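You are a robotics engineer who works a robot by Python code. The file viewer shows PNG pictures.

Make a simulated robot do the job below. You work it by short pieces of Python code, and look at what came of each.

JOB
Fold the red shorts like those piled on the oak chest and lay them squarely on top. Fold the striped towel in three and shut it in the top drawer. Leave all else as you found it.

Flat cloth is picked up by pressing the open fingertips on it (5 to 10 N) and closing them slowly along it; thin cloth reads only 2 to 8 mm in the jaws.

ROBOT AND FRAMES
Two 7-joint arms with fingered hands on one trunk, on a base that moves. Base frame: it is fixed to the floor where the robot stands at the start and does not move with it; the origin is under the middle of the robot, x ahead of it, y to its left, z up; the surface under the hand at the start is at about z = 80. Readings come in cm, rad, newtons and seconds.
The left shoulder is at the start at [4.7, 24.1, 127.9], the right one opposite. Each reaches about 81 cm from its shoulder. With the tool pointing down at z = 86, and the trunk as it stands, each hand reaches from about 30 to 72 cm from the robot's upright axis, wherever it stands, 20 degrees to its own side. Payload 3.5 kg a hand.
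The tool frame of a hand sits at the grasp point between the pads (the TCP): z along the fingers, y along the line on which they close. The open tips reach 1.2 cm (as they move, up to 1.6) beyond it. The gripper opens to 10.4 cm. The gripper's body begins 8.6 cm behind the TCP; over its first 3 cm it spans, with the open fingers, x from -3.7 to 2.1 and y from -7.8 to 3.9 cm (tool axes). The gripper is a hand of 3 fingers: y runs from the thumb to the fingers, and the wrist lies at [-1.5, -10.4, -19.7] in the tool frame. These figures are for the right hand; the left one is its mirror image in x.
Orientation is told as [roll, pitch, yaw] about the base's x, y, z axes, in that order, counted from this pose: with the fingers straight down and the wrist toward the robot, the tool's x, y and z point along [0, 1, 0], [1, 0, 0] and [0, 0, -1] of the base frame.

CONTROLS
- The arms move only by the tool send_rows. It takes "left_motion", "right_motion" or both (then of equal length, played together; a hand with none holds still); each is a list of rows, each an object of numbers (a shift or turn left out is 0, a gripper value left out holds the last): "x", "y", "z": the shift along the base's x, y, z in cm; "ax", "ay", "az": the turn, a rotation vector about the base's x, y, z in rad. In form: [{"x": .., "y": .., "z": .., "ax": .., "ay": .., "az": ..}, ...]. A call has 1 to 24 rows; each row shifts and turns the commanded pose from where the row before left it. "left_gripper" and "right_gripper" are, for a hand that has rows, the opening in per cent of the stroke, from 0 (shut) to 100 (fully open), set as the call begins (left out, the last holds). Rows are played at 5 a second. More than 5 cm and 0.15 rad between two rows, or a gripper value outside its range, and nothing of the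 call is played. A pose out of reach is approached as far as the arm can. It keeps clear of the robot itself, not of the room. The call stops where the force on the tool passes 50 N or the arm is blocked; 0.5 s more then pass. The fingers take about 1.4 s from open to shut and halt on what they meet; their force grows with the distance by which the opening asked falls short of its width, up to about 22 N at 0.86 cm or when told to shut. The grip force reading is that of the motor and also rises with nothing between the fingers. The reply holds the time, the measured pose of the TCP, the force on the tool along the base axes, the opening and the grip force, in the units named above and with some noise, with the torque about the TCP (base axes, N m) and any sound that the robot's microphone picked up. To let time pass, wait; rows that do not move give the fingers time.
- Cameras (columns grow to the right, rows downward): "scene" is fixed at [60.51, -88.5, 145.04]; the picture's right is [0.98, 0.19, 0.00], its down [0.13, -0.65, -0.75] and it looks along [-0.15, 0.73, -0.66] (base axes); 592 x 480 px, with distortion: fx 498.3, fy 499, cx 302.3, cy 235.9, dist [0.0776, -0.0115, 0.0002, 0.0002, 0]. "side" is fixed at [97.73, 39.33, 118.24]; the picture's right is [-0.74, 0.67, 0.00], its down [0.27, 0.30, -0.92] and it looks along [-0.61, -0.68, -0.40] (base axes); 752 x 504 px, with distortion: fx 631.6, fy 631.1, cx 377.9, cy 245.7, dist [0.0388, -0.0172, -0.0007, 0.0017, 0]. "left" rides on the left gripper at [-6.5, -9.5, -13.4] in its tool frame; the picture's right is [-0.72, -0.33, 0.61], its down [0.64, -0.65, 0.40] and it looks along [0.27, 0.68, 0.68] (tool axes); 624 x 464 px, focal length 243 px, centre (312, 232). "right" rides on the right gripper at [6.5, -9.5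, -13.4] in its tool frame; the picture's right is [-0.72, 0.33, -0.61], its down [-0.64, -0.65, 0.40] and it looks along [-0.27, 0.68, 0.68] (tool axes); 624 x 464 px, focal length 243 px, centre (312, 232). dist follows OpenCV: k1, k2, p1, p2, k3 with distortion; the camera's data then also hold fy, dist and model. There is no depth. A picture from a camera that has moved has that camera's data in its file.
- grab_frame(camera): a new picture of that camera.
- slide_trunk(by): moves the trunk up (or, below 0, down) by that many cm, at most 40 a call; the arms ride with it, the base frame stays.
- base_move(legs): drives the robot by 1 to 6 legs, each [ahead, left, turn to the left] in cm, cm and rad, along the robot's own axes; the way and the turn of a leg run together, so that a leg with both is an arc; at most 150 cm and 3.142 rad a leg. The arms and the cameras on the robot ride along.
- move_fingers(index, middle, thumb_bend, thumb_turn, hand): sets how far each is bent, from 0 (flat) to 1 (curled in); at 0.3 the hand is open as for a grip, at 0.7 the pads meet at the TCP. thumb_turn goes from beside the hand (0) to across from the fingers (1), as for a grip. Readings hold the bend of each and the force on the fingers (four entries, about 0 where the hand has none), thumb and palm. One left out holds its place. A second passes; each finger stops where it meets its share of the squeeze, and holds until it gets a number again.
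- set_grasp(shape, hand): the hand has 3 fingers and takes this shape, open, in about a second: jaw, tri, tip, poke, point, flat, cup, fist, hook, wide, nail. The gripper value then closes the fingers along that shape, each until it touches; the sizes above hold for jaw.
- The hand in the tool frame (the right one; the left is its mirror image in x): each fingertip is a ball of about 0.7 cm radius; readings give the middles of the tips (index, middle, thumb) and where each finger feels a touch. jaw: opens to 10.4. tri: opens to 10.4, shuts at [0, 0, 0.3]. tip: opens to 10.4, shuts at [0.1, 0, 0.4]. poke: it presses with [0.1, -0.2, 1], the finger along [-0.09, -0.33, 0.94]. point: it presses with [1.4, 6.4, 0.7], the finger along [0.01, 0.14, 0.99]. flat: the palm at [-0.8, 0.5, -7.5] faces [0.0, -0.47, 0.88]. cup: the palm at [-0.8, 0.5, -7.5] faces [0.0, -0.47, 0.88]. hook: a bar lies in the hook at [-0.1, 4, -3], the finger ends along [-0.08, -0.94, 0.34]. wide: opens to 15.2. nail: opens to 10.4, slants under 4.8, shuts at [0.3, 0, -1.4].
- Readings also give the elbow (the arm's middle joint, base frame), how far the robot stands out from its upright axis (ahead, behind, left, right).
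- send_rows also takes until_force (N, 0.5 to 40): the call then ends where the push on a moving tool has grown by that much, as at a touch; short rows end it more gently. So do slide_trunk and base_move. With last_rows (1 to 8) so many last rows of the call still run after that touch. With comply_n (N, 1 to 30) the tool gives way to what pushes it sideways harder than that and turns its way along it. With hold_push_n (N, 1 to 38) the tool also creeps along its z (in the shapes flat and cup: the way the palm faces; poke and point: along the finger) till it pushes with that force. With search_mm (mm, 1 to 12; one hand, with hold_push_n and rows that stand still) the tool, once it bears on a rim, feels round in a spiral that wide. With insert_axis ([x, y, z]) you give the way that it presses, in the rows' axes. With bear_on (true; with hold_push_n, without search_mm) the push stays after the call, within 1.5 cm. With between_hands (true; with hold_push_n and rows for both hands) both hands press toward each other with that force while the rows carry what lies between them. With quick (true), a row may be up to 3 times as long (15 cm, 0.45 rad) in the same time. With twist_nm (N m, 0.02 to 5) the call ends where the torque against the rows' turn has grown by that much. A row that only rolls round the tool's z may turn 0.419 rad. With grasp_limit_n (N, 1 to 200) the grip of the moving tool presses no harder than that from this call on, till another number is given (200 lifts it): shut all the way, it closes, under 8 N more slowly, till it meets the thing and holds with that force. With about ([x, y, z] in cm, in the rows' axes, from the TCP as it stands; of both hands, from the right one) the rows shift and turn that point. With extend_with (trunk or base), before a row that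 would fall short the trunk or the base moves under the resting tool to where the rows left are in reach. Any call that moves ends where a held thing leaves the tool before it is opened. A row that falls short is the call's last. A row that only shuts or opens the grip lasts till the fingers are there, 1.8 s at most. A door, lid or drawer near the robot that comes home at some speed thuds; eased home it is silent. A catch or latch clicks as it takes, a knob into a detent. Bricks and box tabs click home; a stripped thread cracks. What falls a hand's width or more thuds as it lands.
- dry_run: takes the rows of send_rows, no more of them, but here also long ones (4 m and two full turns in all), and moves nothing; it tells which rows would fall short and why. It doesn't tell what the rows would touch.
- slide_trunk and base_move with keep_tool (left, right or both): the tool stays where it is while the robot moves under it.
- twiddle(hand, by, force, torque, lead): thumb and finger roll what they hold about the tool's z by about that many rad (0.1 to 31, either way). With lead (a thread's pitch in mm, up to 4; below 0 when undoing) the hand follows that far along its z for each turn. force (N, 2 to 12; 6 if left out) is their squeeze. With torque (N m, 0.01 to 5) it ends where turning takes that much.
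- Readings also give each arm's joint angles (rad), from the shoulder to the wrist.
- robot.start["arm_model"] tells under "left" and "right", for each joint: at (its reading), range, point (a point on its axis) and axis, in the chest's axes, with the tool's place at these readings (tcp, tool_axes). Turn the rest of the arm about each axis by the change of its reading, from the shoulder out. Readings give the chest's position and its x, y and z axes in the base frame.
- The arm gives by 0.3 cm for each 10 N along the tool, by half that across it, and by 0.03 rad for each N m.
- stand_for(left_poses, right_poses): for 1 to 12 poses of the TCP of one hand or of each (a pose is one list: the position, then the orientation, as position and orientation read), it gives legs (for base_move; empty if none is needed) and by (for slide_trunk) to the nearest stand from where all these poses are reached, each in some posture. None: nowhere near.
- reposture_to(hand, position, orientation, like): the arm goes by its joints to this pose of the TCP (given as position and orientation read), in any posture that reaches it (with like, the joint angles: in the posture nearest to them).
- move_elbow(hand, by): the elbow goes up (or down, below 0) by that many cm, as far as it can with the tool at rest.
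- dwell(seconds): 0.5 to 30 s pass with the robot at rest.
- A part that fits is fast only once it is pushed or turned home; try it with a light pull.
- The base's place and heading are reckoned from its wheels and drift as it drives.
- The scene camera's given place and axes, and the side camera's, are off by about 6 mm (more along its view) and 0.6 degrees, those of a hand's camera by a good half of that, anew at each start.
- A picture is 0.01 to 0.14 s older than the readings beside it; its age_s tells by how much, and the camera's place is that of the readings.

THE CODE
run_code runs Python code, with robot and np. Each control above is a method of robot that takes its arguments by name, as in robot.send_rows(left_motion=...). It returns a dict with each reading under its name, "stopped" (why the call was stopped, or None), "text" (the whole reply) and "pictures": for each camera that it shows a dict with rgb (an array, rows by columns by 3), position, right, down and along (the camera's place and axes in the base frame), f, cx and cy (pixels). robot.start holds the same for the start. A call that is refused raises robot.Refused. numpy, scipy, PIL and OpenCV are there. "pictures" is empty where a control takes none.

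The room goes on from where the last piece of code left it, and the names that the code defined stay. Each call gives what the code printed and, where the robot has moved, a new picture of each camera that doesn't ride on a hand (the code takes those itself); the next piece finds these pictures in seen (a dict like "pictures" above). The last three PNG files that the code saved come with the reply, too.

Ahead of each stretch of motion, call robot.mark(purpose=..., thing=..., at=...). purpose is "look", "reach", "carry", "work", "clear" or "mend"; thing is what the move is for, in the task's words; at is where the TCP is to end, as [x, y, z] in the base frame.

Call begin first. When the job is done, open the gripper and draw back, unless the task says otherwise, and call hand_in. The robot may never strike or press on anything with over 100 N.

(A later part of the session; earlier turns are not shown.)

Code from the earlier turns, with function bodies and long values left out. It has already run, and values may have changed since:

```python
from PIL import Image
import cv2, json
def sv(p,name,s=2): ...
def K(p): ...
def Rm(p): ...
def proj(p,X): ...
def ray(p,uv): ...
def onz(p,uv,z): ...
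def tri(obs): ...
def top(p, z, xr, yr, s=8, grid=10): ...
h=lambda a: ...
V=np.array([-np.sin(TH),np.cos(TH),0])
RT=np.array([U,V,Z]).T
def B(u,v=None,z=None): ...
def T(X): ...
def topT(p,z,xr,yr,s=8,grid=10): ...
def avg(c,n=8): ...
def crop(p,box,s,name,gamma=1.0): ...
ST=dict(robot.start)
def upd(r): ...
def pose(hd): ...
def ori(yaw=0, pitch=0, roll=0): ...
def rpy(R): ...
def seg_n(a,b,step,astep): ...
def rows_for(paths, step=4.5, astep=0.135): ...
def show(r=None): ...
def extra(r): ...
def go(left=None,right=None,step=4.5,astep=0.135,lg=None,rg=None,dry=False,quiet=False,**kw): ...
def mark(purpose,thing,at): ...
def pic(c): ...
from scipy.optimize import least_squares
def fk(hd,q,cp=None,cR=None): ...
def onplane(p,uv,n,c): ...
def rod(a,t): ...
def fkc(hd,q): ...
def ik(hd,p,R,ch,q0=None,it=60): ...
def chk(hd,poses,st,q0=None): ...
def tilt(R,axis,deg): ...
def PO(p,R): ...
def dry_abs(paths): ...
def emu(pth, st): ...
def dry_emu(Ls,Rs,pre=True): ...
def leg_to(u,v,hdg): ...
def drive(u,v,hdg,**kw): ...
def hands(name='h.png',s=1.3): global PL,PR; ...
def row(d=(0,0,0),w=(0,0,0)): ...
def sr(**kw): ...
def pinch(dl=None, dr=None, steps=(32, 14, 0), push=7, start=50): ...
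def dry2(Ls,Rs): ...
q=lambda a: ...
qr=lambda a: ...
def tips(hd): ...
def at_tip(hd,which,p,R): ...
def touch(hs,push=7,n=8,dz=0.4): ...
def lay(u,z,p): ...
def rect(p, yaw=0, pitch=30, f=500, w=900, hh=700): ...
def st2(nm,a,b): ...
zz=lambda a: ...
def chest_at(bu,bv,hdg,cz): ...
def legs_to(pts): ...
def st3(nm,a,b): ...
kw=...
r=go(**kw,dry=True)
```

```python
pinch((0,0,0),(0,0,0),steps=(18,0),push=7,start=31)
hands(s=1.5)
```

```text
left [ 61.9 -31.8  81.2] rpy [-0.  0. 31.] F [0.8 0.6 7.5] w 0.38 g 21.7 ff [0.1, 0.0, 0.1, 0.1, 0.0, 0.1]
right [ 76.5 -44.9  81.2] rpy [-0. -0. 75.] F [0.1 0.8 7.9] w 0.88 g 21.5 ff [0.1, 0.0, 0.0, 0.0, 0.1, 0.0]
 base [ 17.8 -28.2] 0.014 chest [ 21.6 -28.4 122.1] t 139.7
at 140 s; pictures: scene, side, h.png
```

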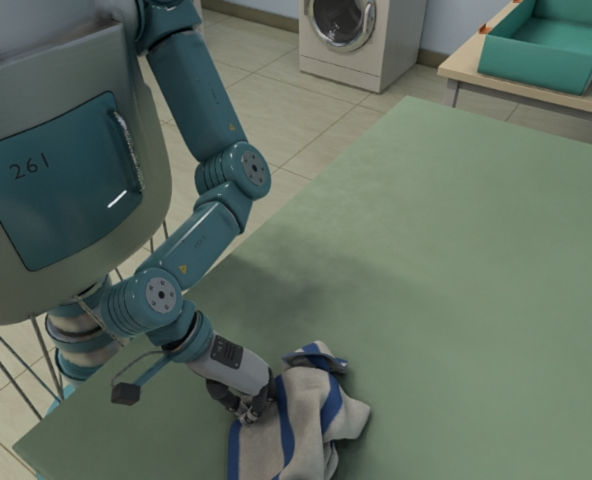

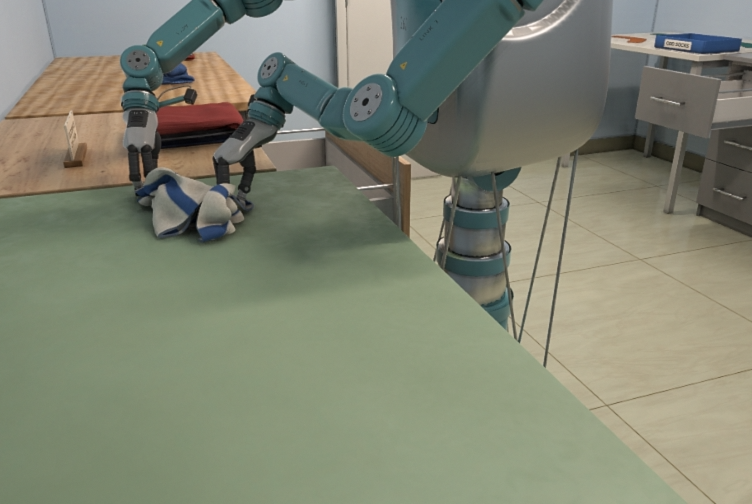

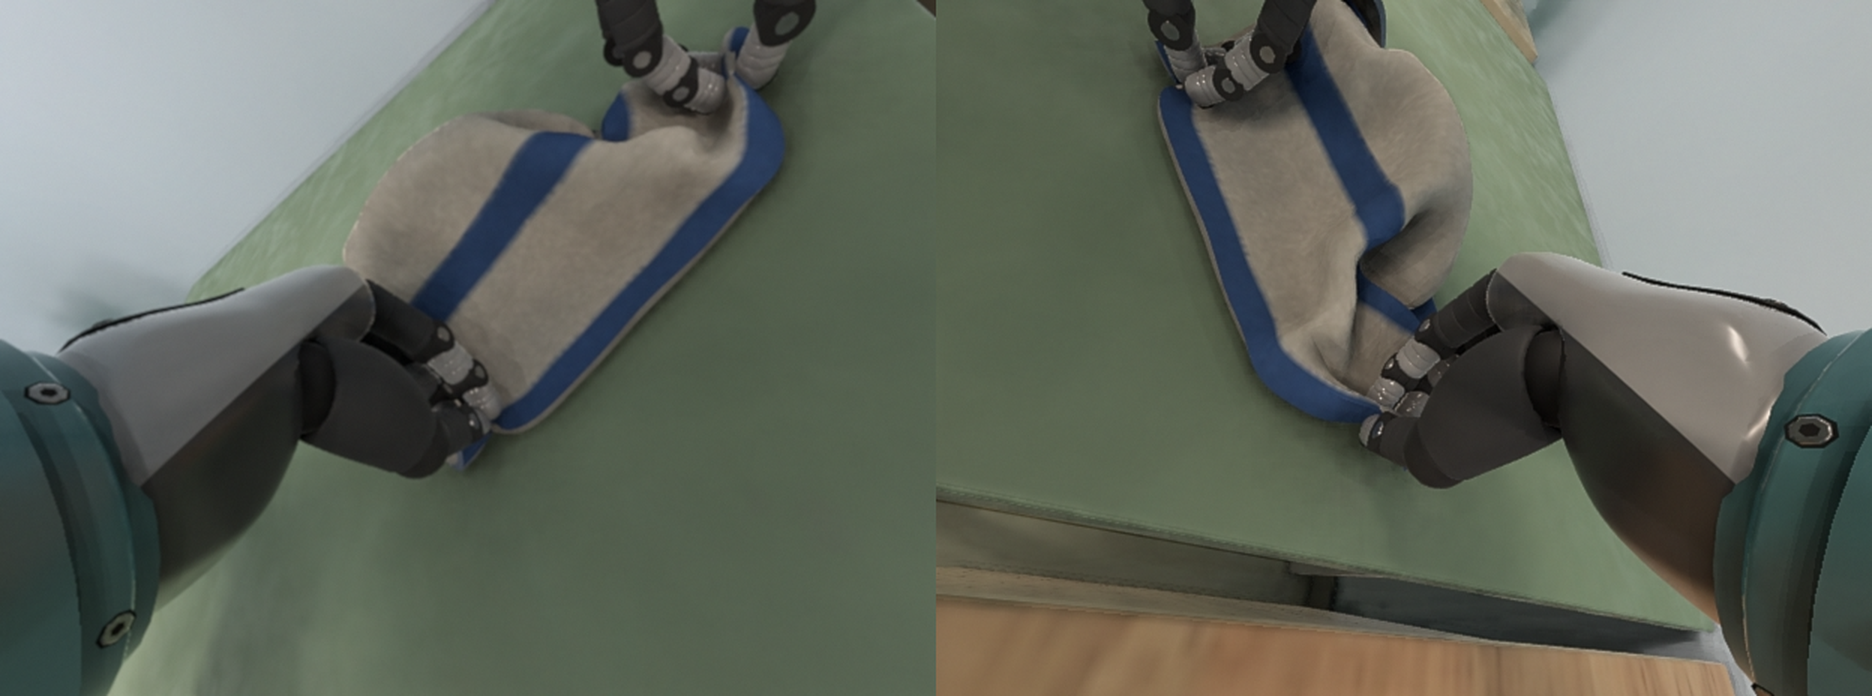

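```python
mark('carry','striped towel',(75,-44,90))
r=go(left=[((62,-31.2,84),ori(29)),((63.5,-28.5,90),ori(22,5))],right=[((76.3,-45,84),ori(72)),((75,-45,90),ori(55,3))],step=1.8)
hands(s=1.5)
```

```text
> left joints allow a turn about the tool's z of: [4.363, -1.396]
  > right joints allow a turn about the tool's z of: [0.175, -1.047]
left [ 63.3 -28.4  89.8] rpy [-0. -5. 22.] F [ 0.1 -0.5 -0.2] w 0.0 g 22.1 ff [0.1, 0.0, 0.1, 0.0, 0.0, 0.1]
right [ 75.2 -45.1  89.6] rpy [ 0. -3. 55.] F [-0.7  0.4 -0.1] w 0.83 g 21.4 ff [0.0, 0.1, 0.1, 0.0, 0.0, 0.0]
 base [ 17.8 -28.2] 0.014 chest [ 21.7 -28.4 122. ] t 141.5
at 142 s; pictures: scene, side, h.png
```

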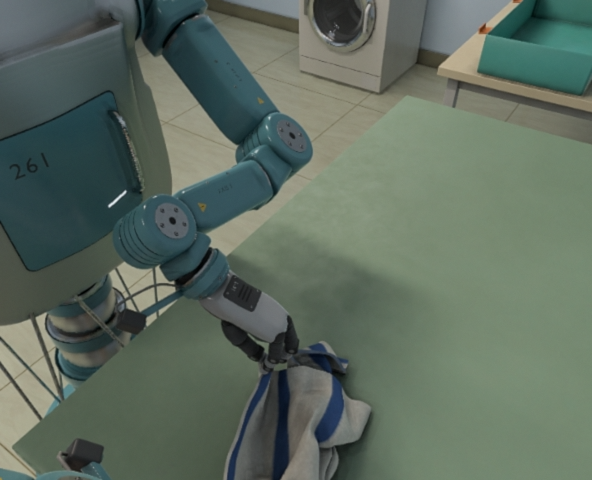

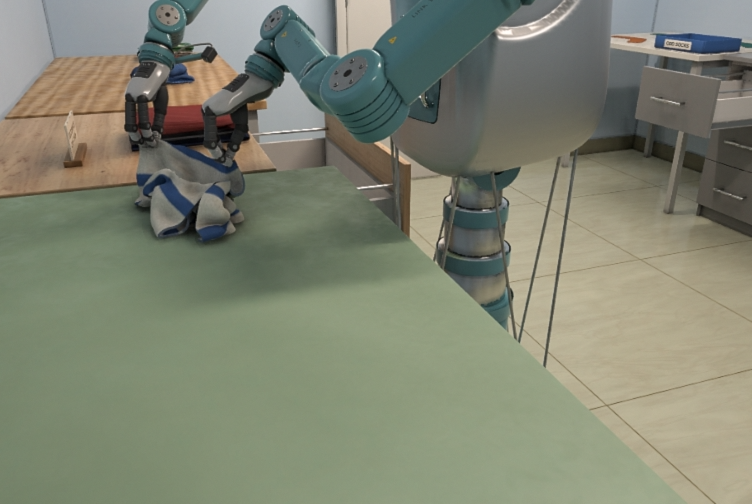

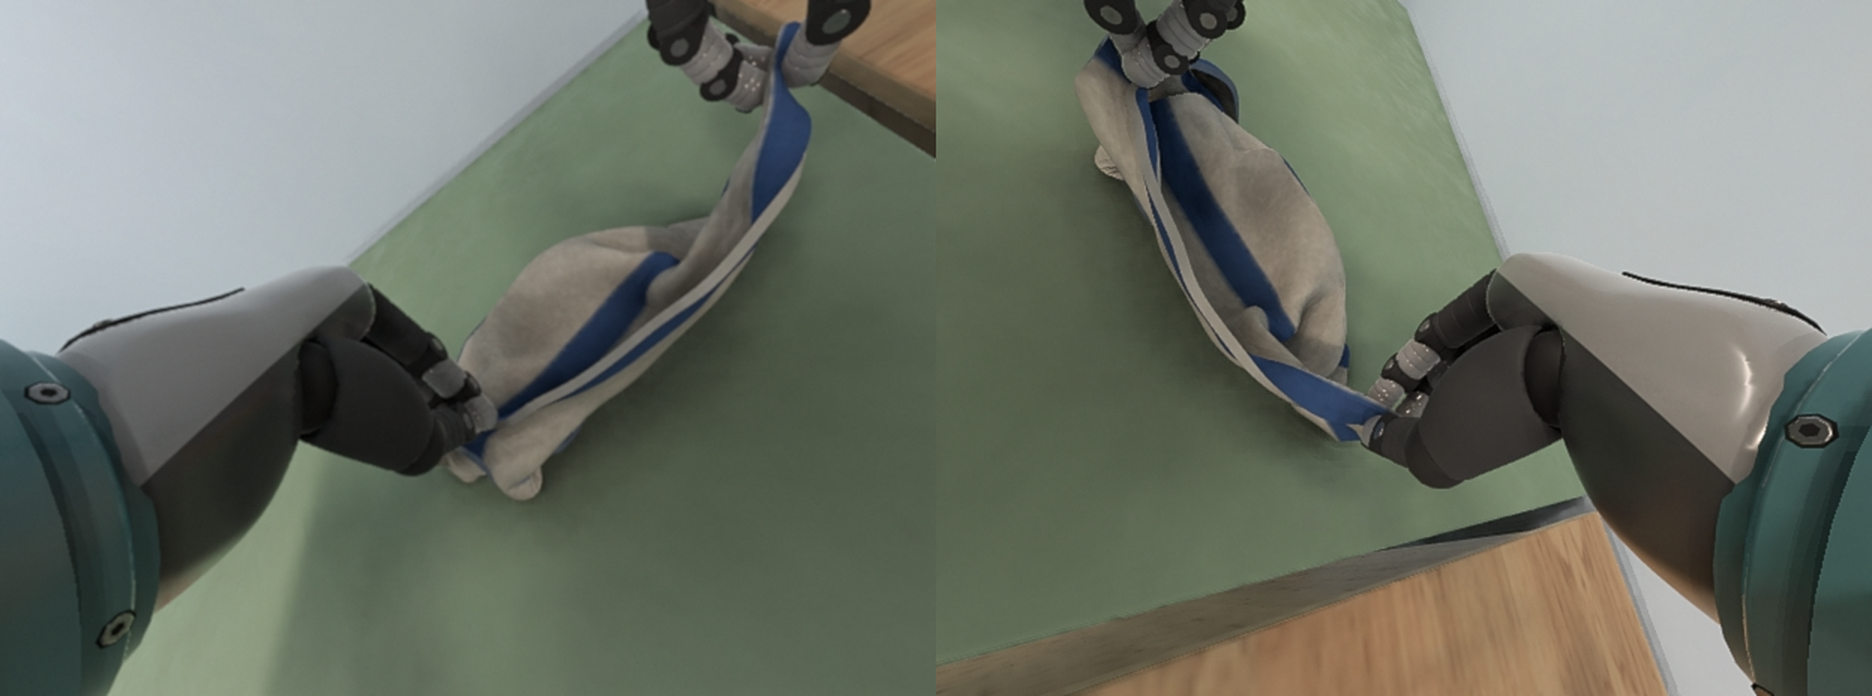

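```python
a=avg('left',3);b=avg('right',3);c=avg('side',3);d=avg('scene',3)
def cr(p,box,s): 
    im=Image.fromarray((255*(p['rgb']/255.)**0.75).astype(np.uint8)).crop(box);return np.array(im.resize((int(im.width*s),int(im.height*s)),Image.BICUBIC))
Image.fromarray(np.vstack([np.hstack([cr(a,(275,240,385,340),6),cr(b,(70,0,180,100),6)]),np.hstack([cr(c,(195,125,261,185),10),cr(d,(235,325,301,385),10)])])).save('z.png')
print(ST['left_fingertips'],ST['left_bend'],ST.get('left_touch'))
```

```text
[[-0.46, 0.05, 0.17], [1.14, 0.55, 0.32], [0.4, 0.18, -0.08]] [0.72, 0.71, 0.73, 1.0] None
at 143 s; pictures: z.png
```

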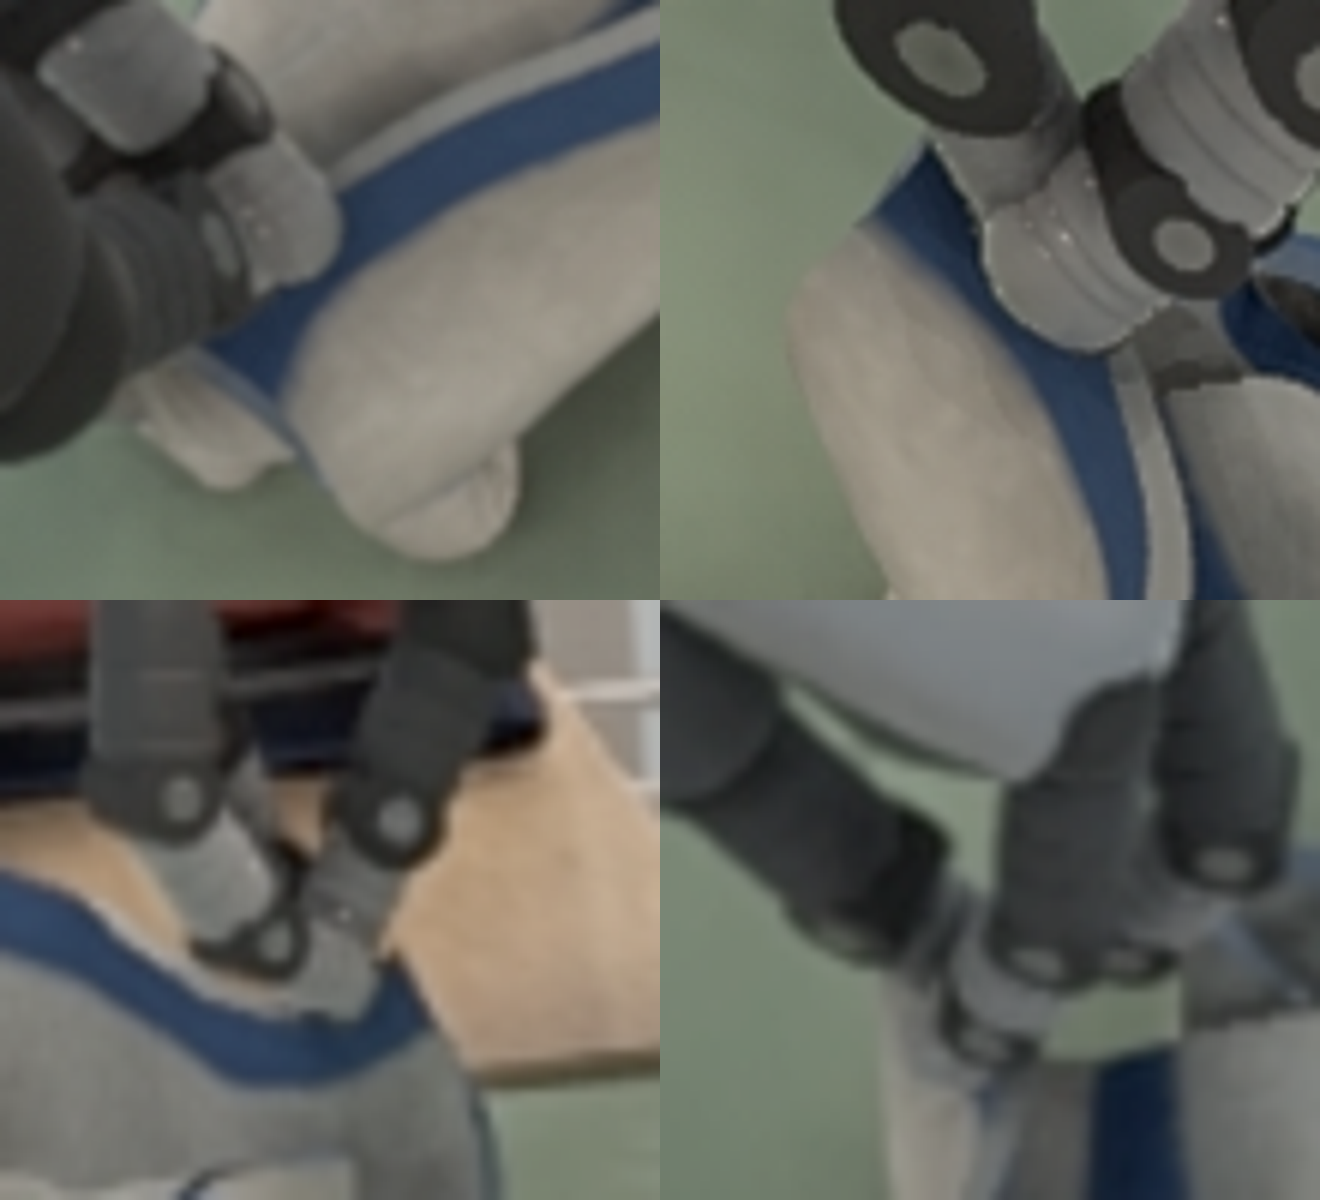

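```python
mark('carry','striped towel',(70,-39,136))
kw=dict(left=[((66.5,-23.5,94),ori(12,10)),((70,-18,99),ori(2,15))],right=[((73,-43,94),ori(32,10)),((70,-39,99),ori(3,15))])
r=go(**kw,dry=True)
if 'every row' in r['text']:
    go(**kw,step=2,astep=0.11)
    r=upd(robot.slide_trunk(by=36));show(r)
hands()
```

```text
8 rows; right hand would fall short: row 6, 7, 8 (row 6: joint 5, 7 at its end (1 is at the shoulder); short by 1.5 cm and 0.105 rad; the last pose is in reach with the trunk moved by -5.0 cm; with extend_with the robot looks for a place from which the rows are in reach)
left fingertips at the last pose, as now bent (base frame): [[57.9, -43.8, 98.7], [58.9, -42.4, 98.8], [58.2, -43.0, 99.1]]
right fingertips at the last pose, as now bent (base frame): [[50.7, -62.1, 98.9], [50.4, -64.0, 98.9], [49.1, -62.3, 98.6]]
at 143 s; pictures: scene, side, h.png
```

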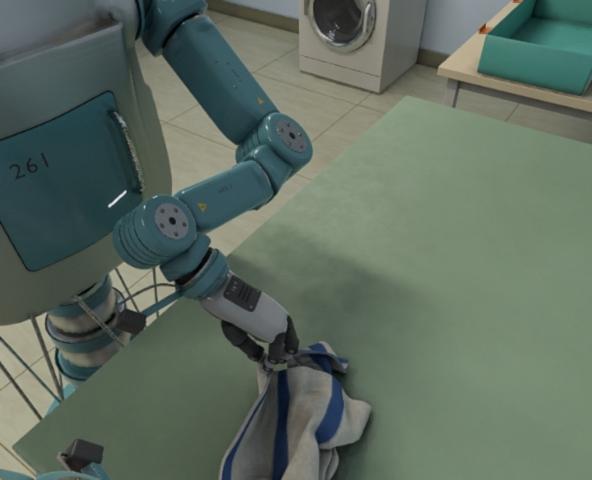

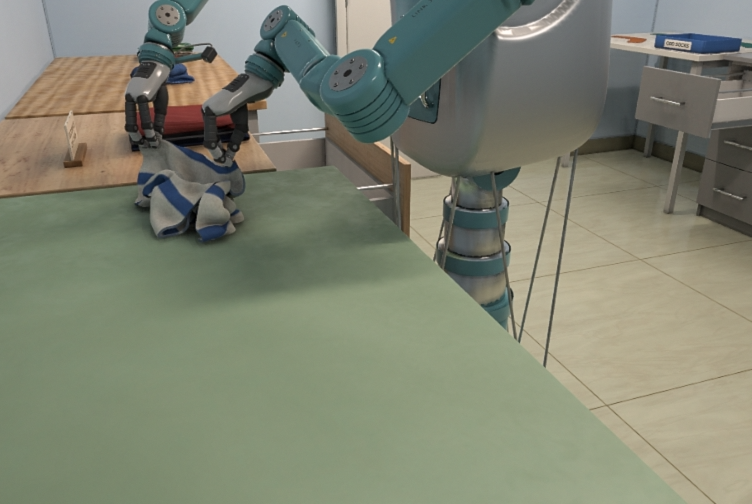

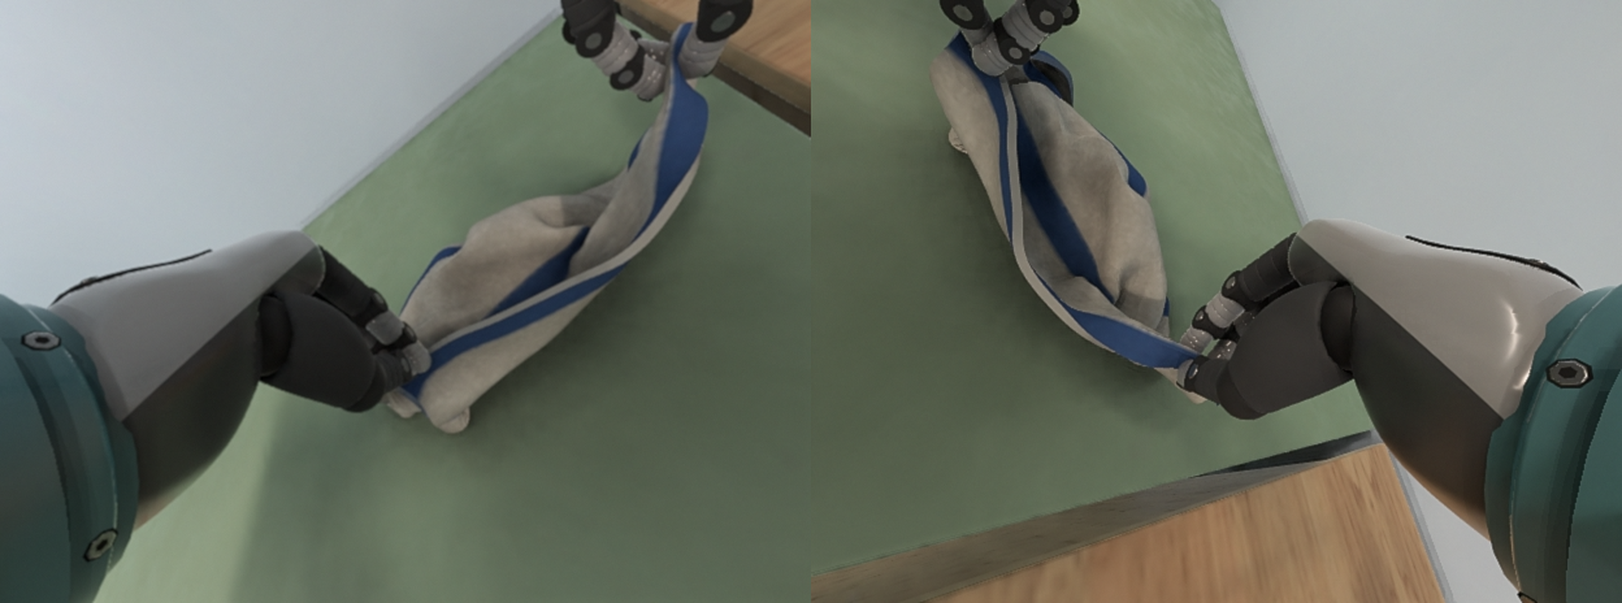

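```python
print(ST['right_joint angles'],T(ST['right_elbow']),ST['left_joint angles'],T(ST['left_elbow']))
st=(17.8,-28.2,0.8,122)
chk('right',[((75,-45,90),ori(55,3)),((73,-43,94),ori(32,10)),((70,-39,99),ori(15,15)),((70,-39,99),ori(3,15))],st,ST['right_joint angles'])
for pth in ([((73,-43,94),ori(40,20)),((70,-39,99),ori(20,25))],[((73,-43,94),ori(40,25)),((70,-39,97),ori(20,45)),((70,-39,99),ori(0,45)),((70,-39,99),ori(0,15))],[((73,-44,92),ori(40,15)),((70,-44,93),ori(15,25)),((70,-44,93),ori(0,25))]):
    r=go(right=pth,dry=True)
```

```text
[1.902, 0.574, -2.429, 1.426, -0.463, 0.291, 2.18] [ 50.39079396 -66.90604146 125.62      ] [0.983, 0.073, -1.314, 1.756, 0.127, -1.96, 1.607] [ 46.83820546  -4.50061209 103.14      ]
  right [ 75 -45  90] err 0.0 sw 47.2 q [ 1.92  0.6  -2.41  1.46 -0.56  0.29  2.26] elb [ 50. -67. 126.] wr [ 70. -55. 109.]
  right [ 73 -43  94] err 0.0 sw 39.2 q [ 2.09  0.64 -2.48  1.87  0.44 -0.35  1.62] elb [ 49. -68. 129.] wr [ 62. -52. 112.]
  right [ 70 -39  99] err 0.0 sw 33.0 q [ 1.9   0.71 -2.05  2.14  0.52 -1.02  1.64] elb [ 49. -70. 126.] wr [ 56. -44. 115.]
  right [ 70 -39  99] err 0.0 sw 33.1 q [ 1.75  0.65 -1.87  2.13  0.53 -1.33  1.69] elb [ 50. -68. 122.] wr [ 55. -41. 115.]
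6 rows; every row is in reach
right fingertips at the last pose, as now bent (base frame): [[50.5, -61.9, 99.0], [50.7, -63.8, 99.1], [49.1, -62.6, 98.5]]
15 rows; right hand would fall short: row 10, 11, 13, 14, 15 (row 10: the arm would meet the other arm; short by 0.3 cm and 0.052 rad; the last pose is in reach with the trunk moved by -5.0 cm; with extend_with the robot looks for a place from which the rows are in reach)
right fingertips at the last pose, as now bent (base frame): [[50.7, -62.2, 98.9], [50.3, -64.1, 98.9], [49.1, -62.3, 98.7]]
9 rows; every row is in reach
right fingertips at the last pose, as now bent (base frame): [[48.8, -66.8, 93.0], [48.4, -68.7, 93.1], [47.3, -66.9, 92.5]]
at 143 s; pictures: scene, side
```

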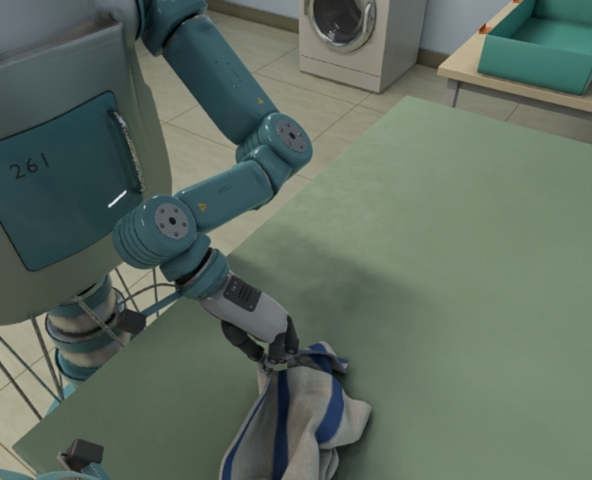

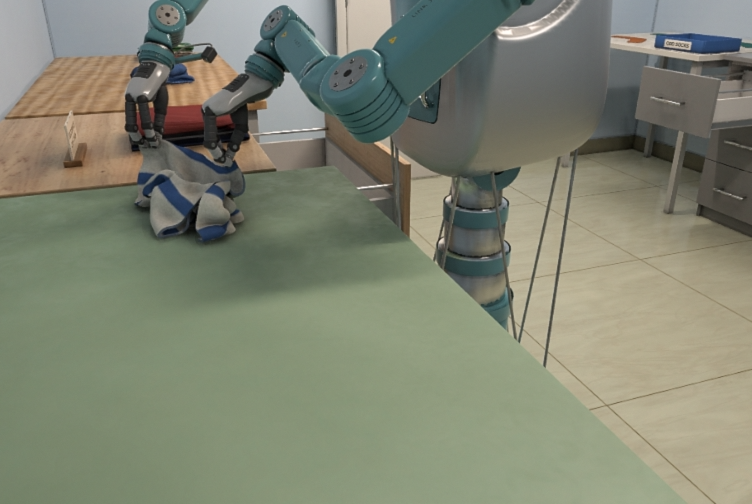

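```python
q0=np.array(ST['right_joint angles']);cp=np.array(ST['chest position']);cR=np.array(ST['chest axes']).T
ptarget=B(72,-43,93)
def res(x):
    qq=np.r_[x[:4],x[4],-0.55,x[5]];p,R,pts,ax=fkc('right',qq)
    return np.r_[(cp+cR@p-ptarget),2*(x[:4]-q0[:4]),6*(x[4]-q0[4]-0.15),3*(x[5]-q0[6])]
x=least_squares(res,np.r_[q0[:5],q0[6]]).x;q1=np.r_[x[:5],-0.55,x[5]];print(q1.round(2))
pth=[]
for s in np.linspace(0,1,5)[1:]:
    p,R,pts,ax=fkc('right',q0+(q1-q0)*s);pth.append((T(cp+cR@p),cR@R));print(pth[-1][0].round(1),np.degrees(rpy(RT.T@cR@R)).round(0))
pl=T(pose('left')[0])
Lp=[(pl+(np.array([66,-24,93])-pl)*s,ori(22-10*s,5+5*s)) for s in (0.25,0.5,0.75,1)]
kw=dict(left=Lp+[((70,-18,99),ori(2,15))],right=pth+[((70,-39,99),ori(3,15))])
r=go(**kw,dry=True,step=2)
```

```text
[ 1.97  0.73 -2.5   1.96 -0.31 -0.55  2.19]
[ 74.7 -43.7  89.9] [-1. -9. 50.]
[ 74.1 -42.9  90.7] [ -1. -14.  45.]
[ 73.2 -42.7  91.7] [ -1. -19.  39.]
[ 72.1 -43.   92.9] [ -0. -23.  32.]
12 rows; every row is in reach
left fingertips at the last pose, as now bent (base frame): [[57.9, -43.8, 98.7], [59.0, -42.4, 98.7], [58.2, -43.0, 99.0]]
right fingertips at the last pose, as now bent (base frame): [[50.7, -62.1, 98.9], [50.4, -64.0, 98.9], [49.1, -62.3, 98.6]]
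at 143 s; pictures: scene, side
```

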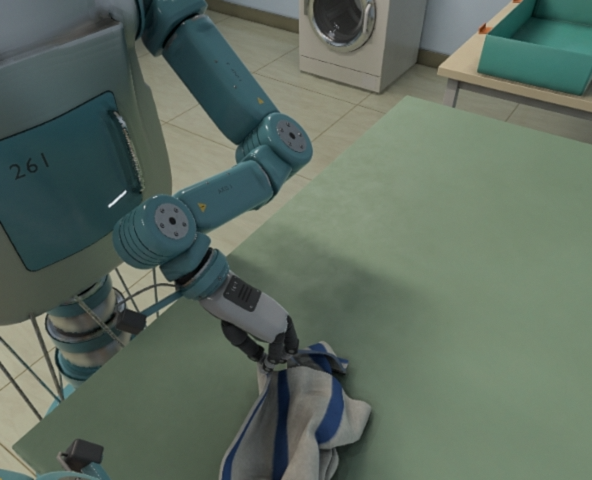

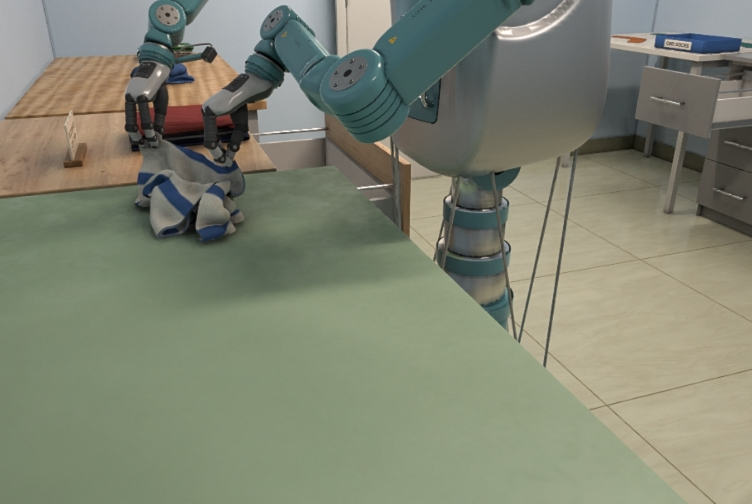

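```python
mark('carry','striped towel',(70,-39,136))
go(**kw,step=2)
print(ST['right_joint angles'],T(ST['right_elbow']),ST['left_joint angles'],T(ST['left_elbow']))
r=upd(robot.slide_trunk(by=36));extra(r);show(r)
hands()
```

```text
> left joints allow a turn about the tool's z of: [4.014, -0.524]
  > right joints allow a turn about the tool's z of: [1.745, -1.047]
left [ 70.2 -18.   99. ] rpy [  0. -15.   2.] F [-0.7 -0.9 -0.7] w 0.0 g 22.1 ff [0.0, 0.0, 0.0, 0.1, 0.1, 0.1]
right [ 69.9 -38.9  99. ] rpy [  0. -15.   3.] F [ 0.6 -0.2  0.2] w 0.28 g 22.4 ff [0.0, 0.1, 0.1, 0.1, 0.0, 0.0]
 base [ 17.8 -28.2] 0.014 chest [ 21.7 -28.4 122. ] t 146.0
[2.005, 0.536, -2.175, 2.122, 0.588, -1.185, 1.932] [ 50.71364803 -65.50834148 129.01      ] [1.154, 0.539, -1.208, 2.068, 0.305, -1.611, 1.26] [ 47.04778756   9.21931048 109.1       ]
left [ 70.2 -18.  134.7] rpy [  0. -15.   2.] F [-0.3 -0.2  0.7] w 0.0 g 22.3 ff [0.1, 0.0, 0.1, 0.0, 0.1, 0.1]
right [ 69.9 -39.1 135. ] rpy [ -0. -15.   3.] F [ 0.   0.2 -0.5] w 0.28 g 21.9 ff [0.0, 0.0, 0.1, 0.0, 0.0, 0.1]
 base [ 17.8 -28.2] 0.014 chest [ 17.7 -28.6 158.3] t 151.0
at 151 s; pictures: scene, side, h.png
```

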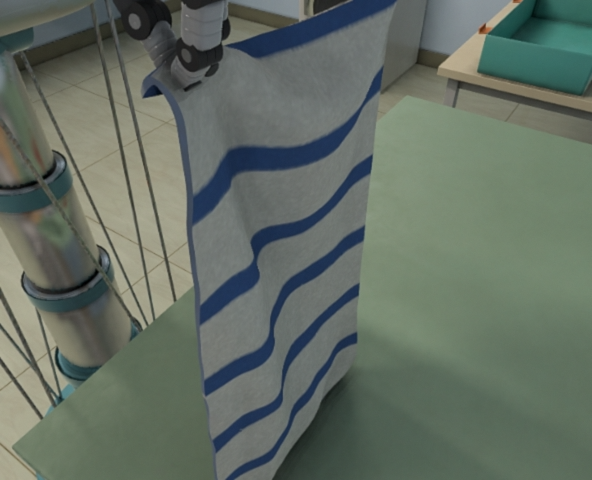

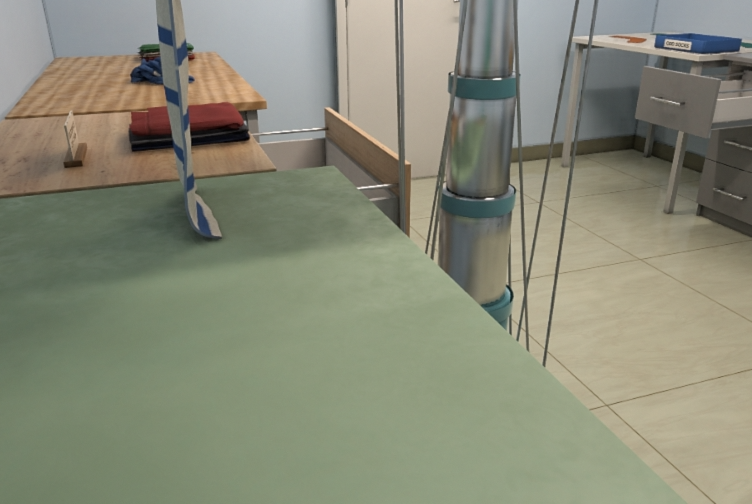

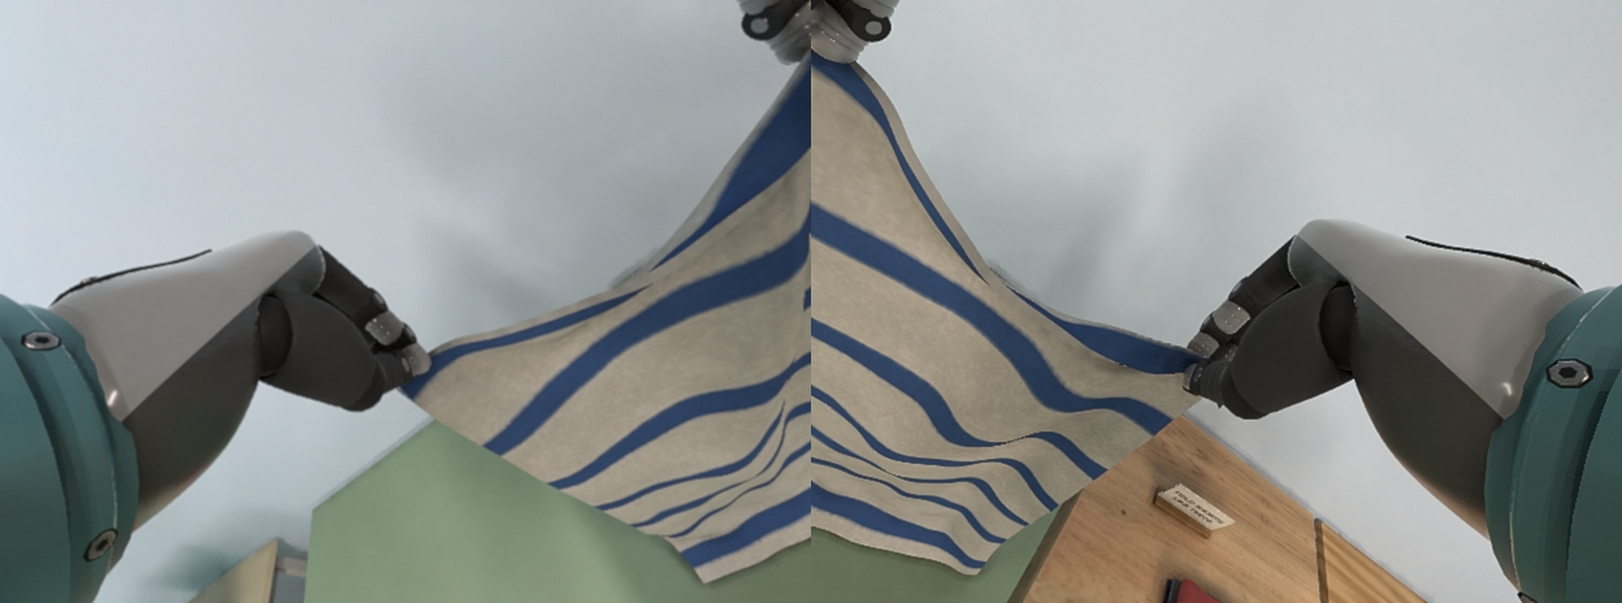

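```python
PL=avg('left',3);PR=avg('right',3);s2=avg('side',3);s1=avg('scene',2)
X,e=tri([(PL,q((702,583))),(s2,(221,238))]);print('bottom L',T(X).round(1),e)
print('bottom L/R on table',T(onz(PL,[q((702,583))],80.5)).round(1),T(onz(PR,[qr((977,574))],80.5)).round(1))
def front(p,u,vr,zr,s=10):
    ys=np.arange(vr[1],vr[0],-1/s);zs=np.arange(zr[1],zr[0],-1/s);Y,Zz=np.meshgrid(ys,zs)
    uv=proj(p,B(np.c_[np.full(Y.size,u),Y.ravel(),Zz.ravel()])).astype(np.float32)
    im=cv2.remap(p['rgb'],uv[:,0].reshape(Y.shape),uv[:,1].reshape(Y.shape),cv2.INTER_CUBIC).copy()
    for z in range(int(np.ceil(zr[0]/5)*5),int(zr[1]),5):
        cv2.line(im,(0,int((zr[1]-z)*s)),(12,int((zr[1]-z)*s)),(255,255,0),1);cv2.putText(im,str(z),(14,int((zr[1]-z)*s)+4),0,0.4,(255,255,0),1)
    for v in range(int(np.ceil(vr[0]/5)*5),int(vr[1]),5):
        cv2.line(im,(int((vr[1]-v)*s),0),(int((vr[1]-v)*s),12),(255,255,0),1);cv2.putText(im,str(v),(int((vr[1]-v)*s)-12,24),0,0.4,(255,255,0),1)
    return im
Image.fromarray(np.hstack([front(p,u,(-50,-8),(76,142),12) for p,u in((PL,70),(PR,70),(s1,70.7))])).save('t.png')
crop(s2,(140,0,260,250),4,'z.png',0.8)
print(T(onplane(s2,[(166,30),(172,97),(178,152),(186,200),(195,228),(205,237),(221,238)],V,-18)).round(1))
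```

```text
bottom L [ 67.3 -18.2  80.7] [0.9439228684612804, 0.9439228684612657]
bottom L/R on table [[ 66.4 -18.   80.5]] [[ 69.4 -44.8  80.5]]
[[ 72.3 -18.  110.9]
 [ 72.7 -18.  102.4]
 [ 72.8 -18.   94.7]
 [ 72.6 -18.   87.5]
 [ 71.9 -18.   83.1]
 [ 70.6 -18.   81.4]
 [ 68.3 -18.   80.9]]
at 154 s; pictures: t.png, z.png
```

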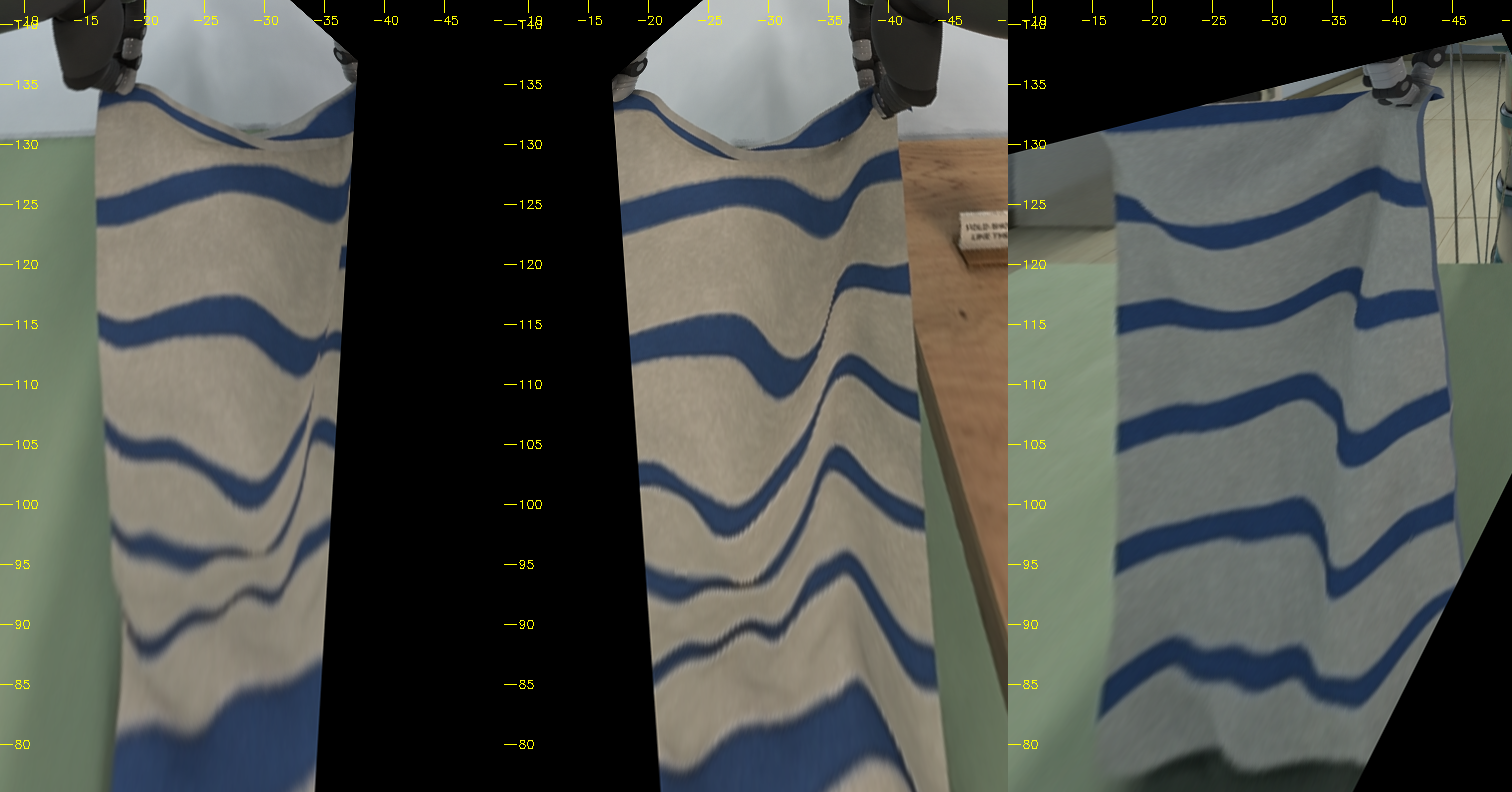

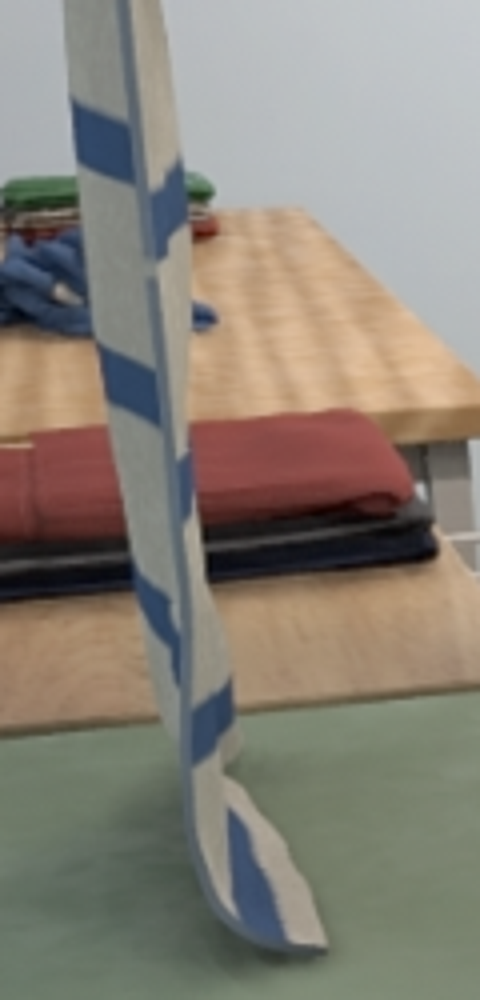

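```python
vl,vr=-17.2,-39.9
def tw(u,z,p,du=0,dz=0,yl=2,yr=0): return ((u,vl,z),ori(yl,p)),((u+du,vr,z+dz),ori(yr,p))
def both(W): return dict(left=[tw(*w)[0] for w in W],right=[tw(*w)[1] for w in W])
c0=ST['chest position'][2]
W1=[(74,140,20,0,-1),(91,140,32,0,-1.2),(90.5,137.5,32,0,-1.2),(84,133.5,28,0,-1.2),(67,124,15,0,-1.2)]
W2=[(67,105,15,0,-1.2),(51.5,99,-8,0,-1.2),(62,94,-8,-0.8,-0.8),(70,82.7,-12,-1.2,0)]
s0=(17.8,-28.2,0.8,c0);s1_=(17.8,-28.2,0.8,c0-19)
a=both(W1);b=both(W2)
dry2([(a['left'],s0),(b['left'],s1_)],[(a['right'],s0),(b['right'],s1_)])
```

```text
9 9 every row is in reach
at 154 s; pictures: scene, side
```

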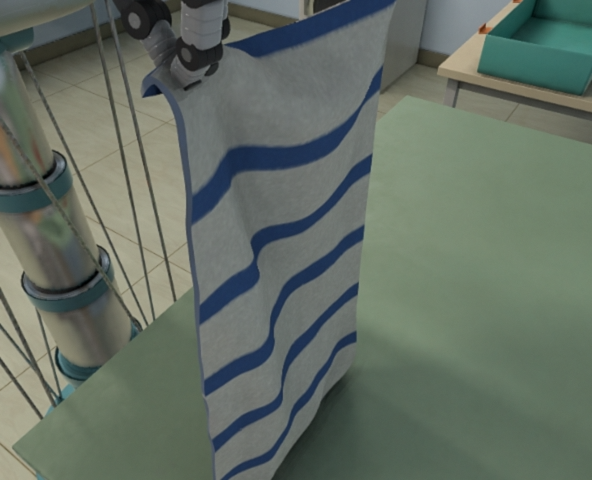

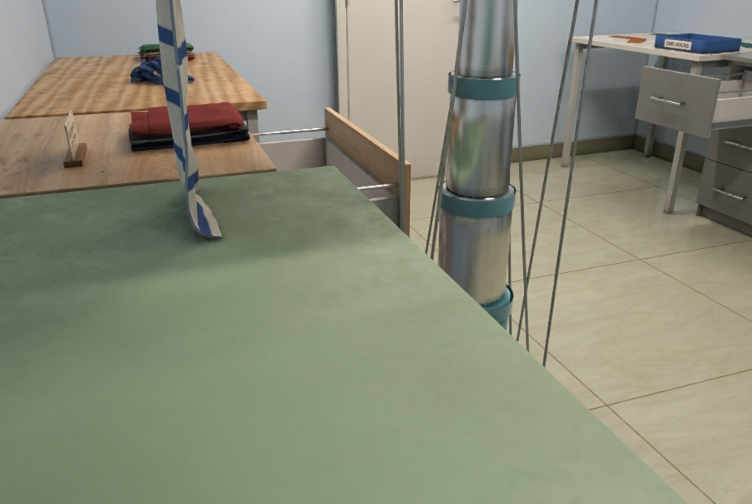

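```python
mark('work','striped towel',(91,vr,139))
go(**both(W1[:2]),step=2.2)
upd(robot.dwell(seconds=0.6))
s2=avg('side',2);crop(s2,(0,100,260,300),4,'z.png',0.8);hands()
```

```text
> left joints allow a turn about the tool's z of: [0.698, -0.698]
  > right joints allow a turn about the tool's z of: [0.873, -0.524]
left [ 91.1 -17.2 140.3] rpy [ -0. -32.   2.] F [-0.9 -0.1 -0.1] w 0.0 g 21.3 ff [0.0, 0.0, 0.1, 0.0, 0.1, 0.1]
right [ 91.1 -39.8 138.8] rpy [  0. -32.   0.] F [0.2 0.3 0.2] w 0.27 g 22.6 ff [0.0, 0.1, 0.0, 0.0, 0.0, 0.0]
 base [ 17.8 -28.2] 0.014 chest [ 17.7 -28.6 158.3] t 156.4
at 158 s; pictures: scene, side, z.png, h.png
```

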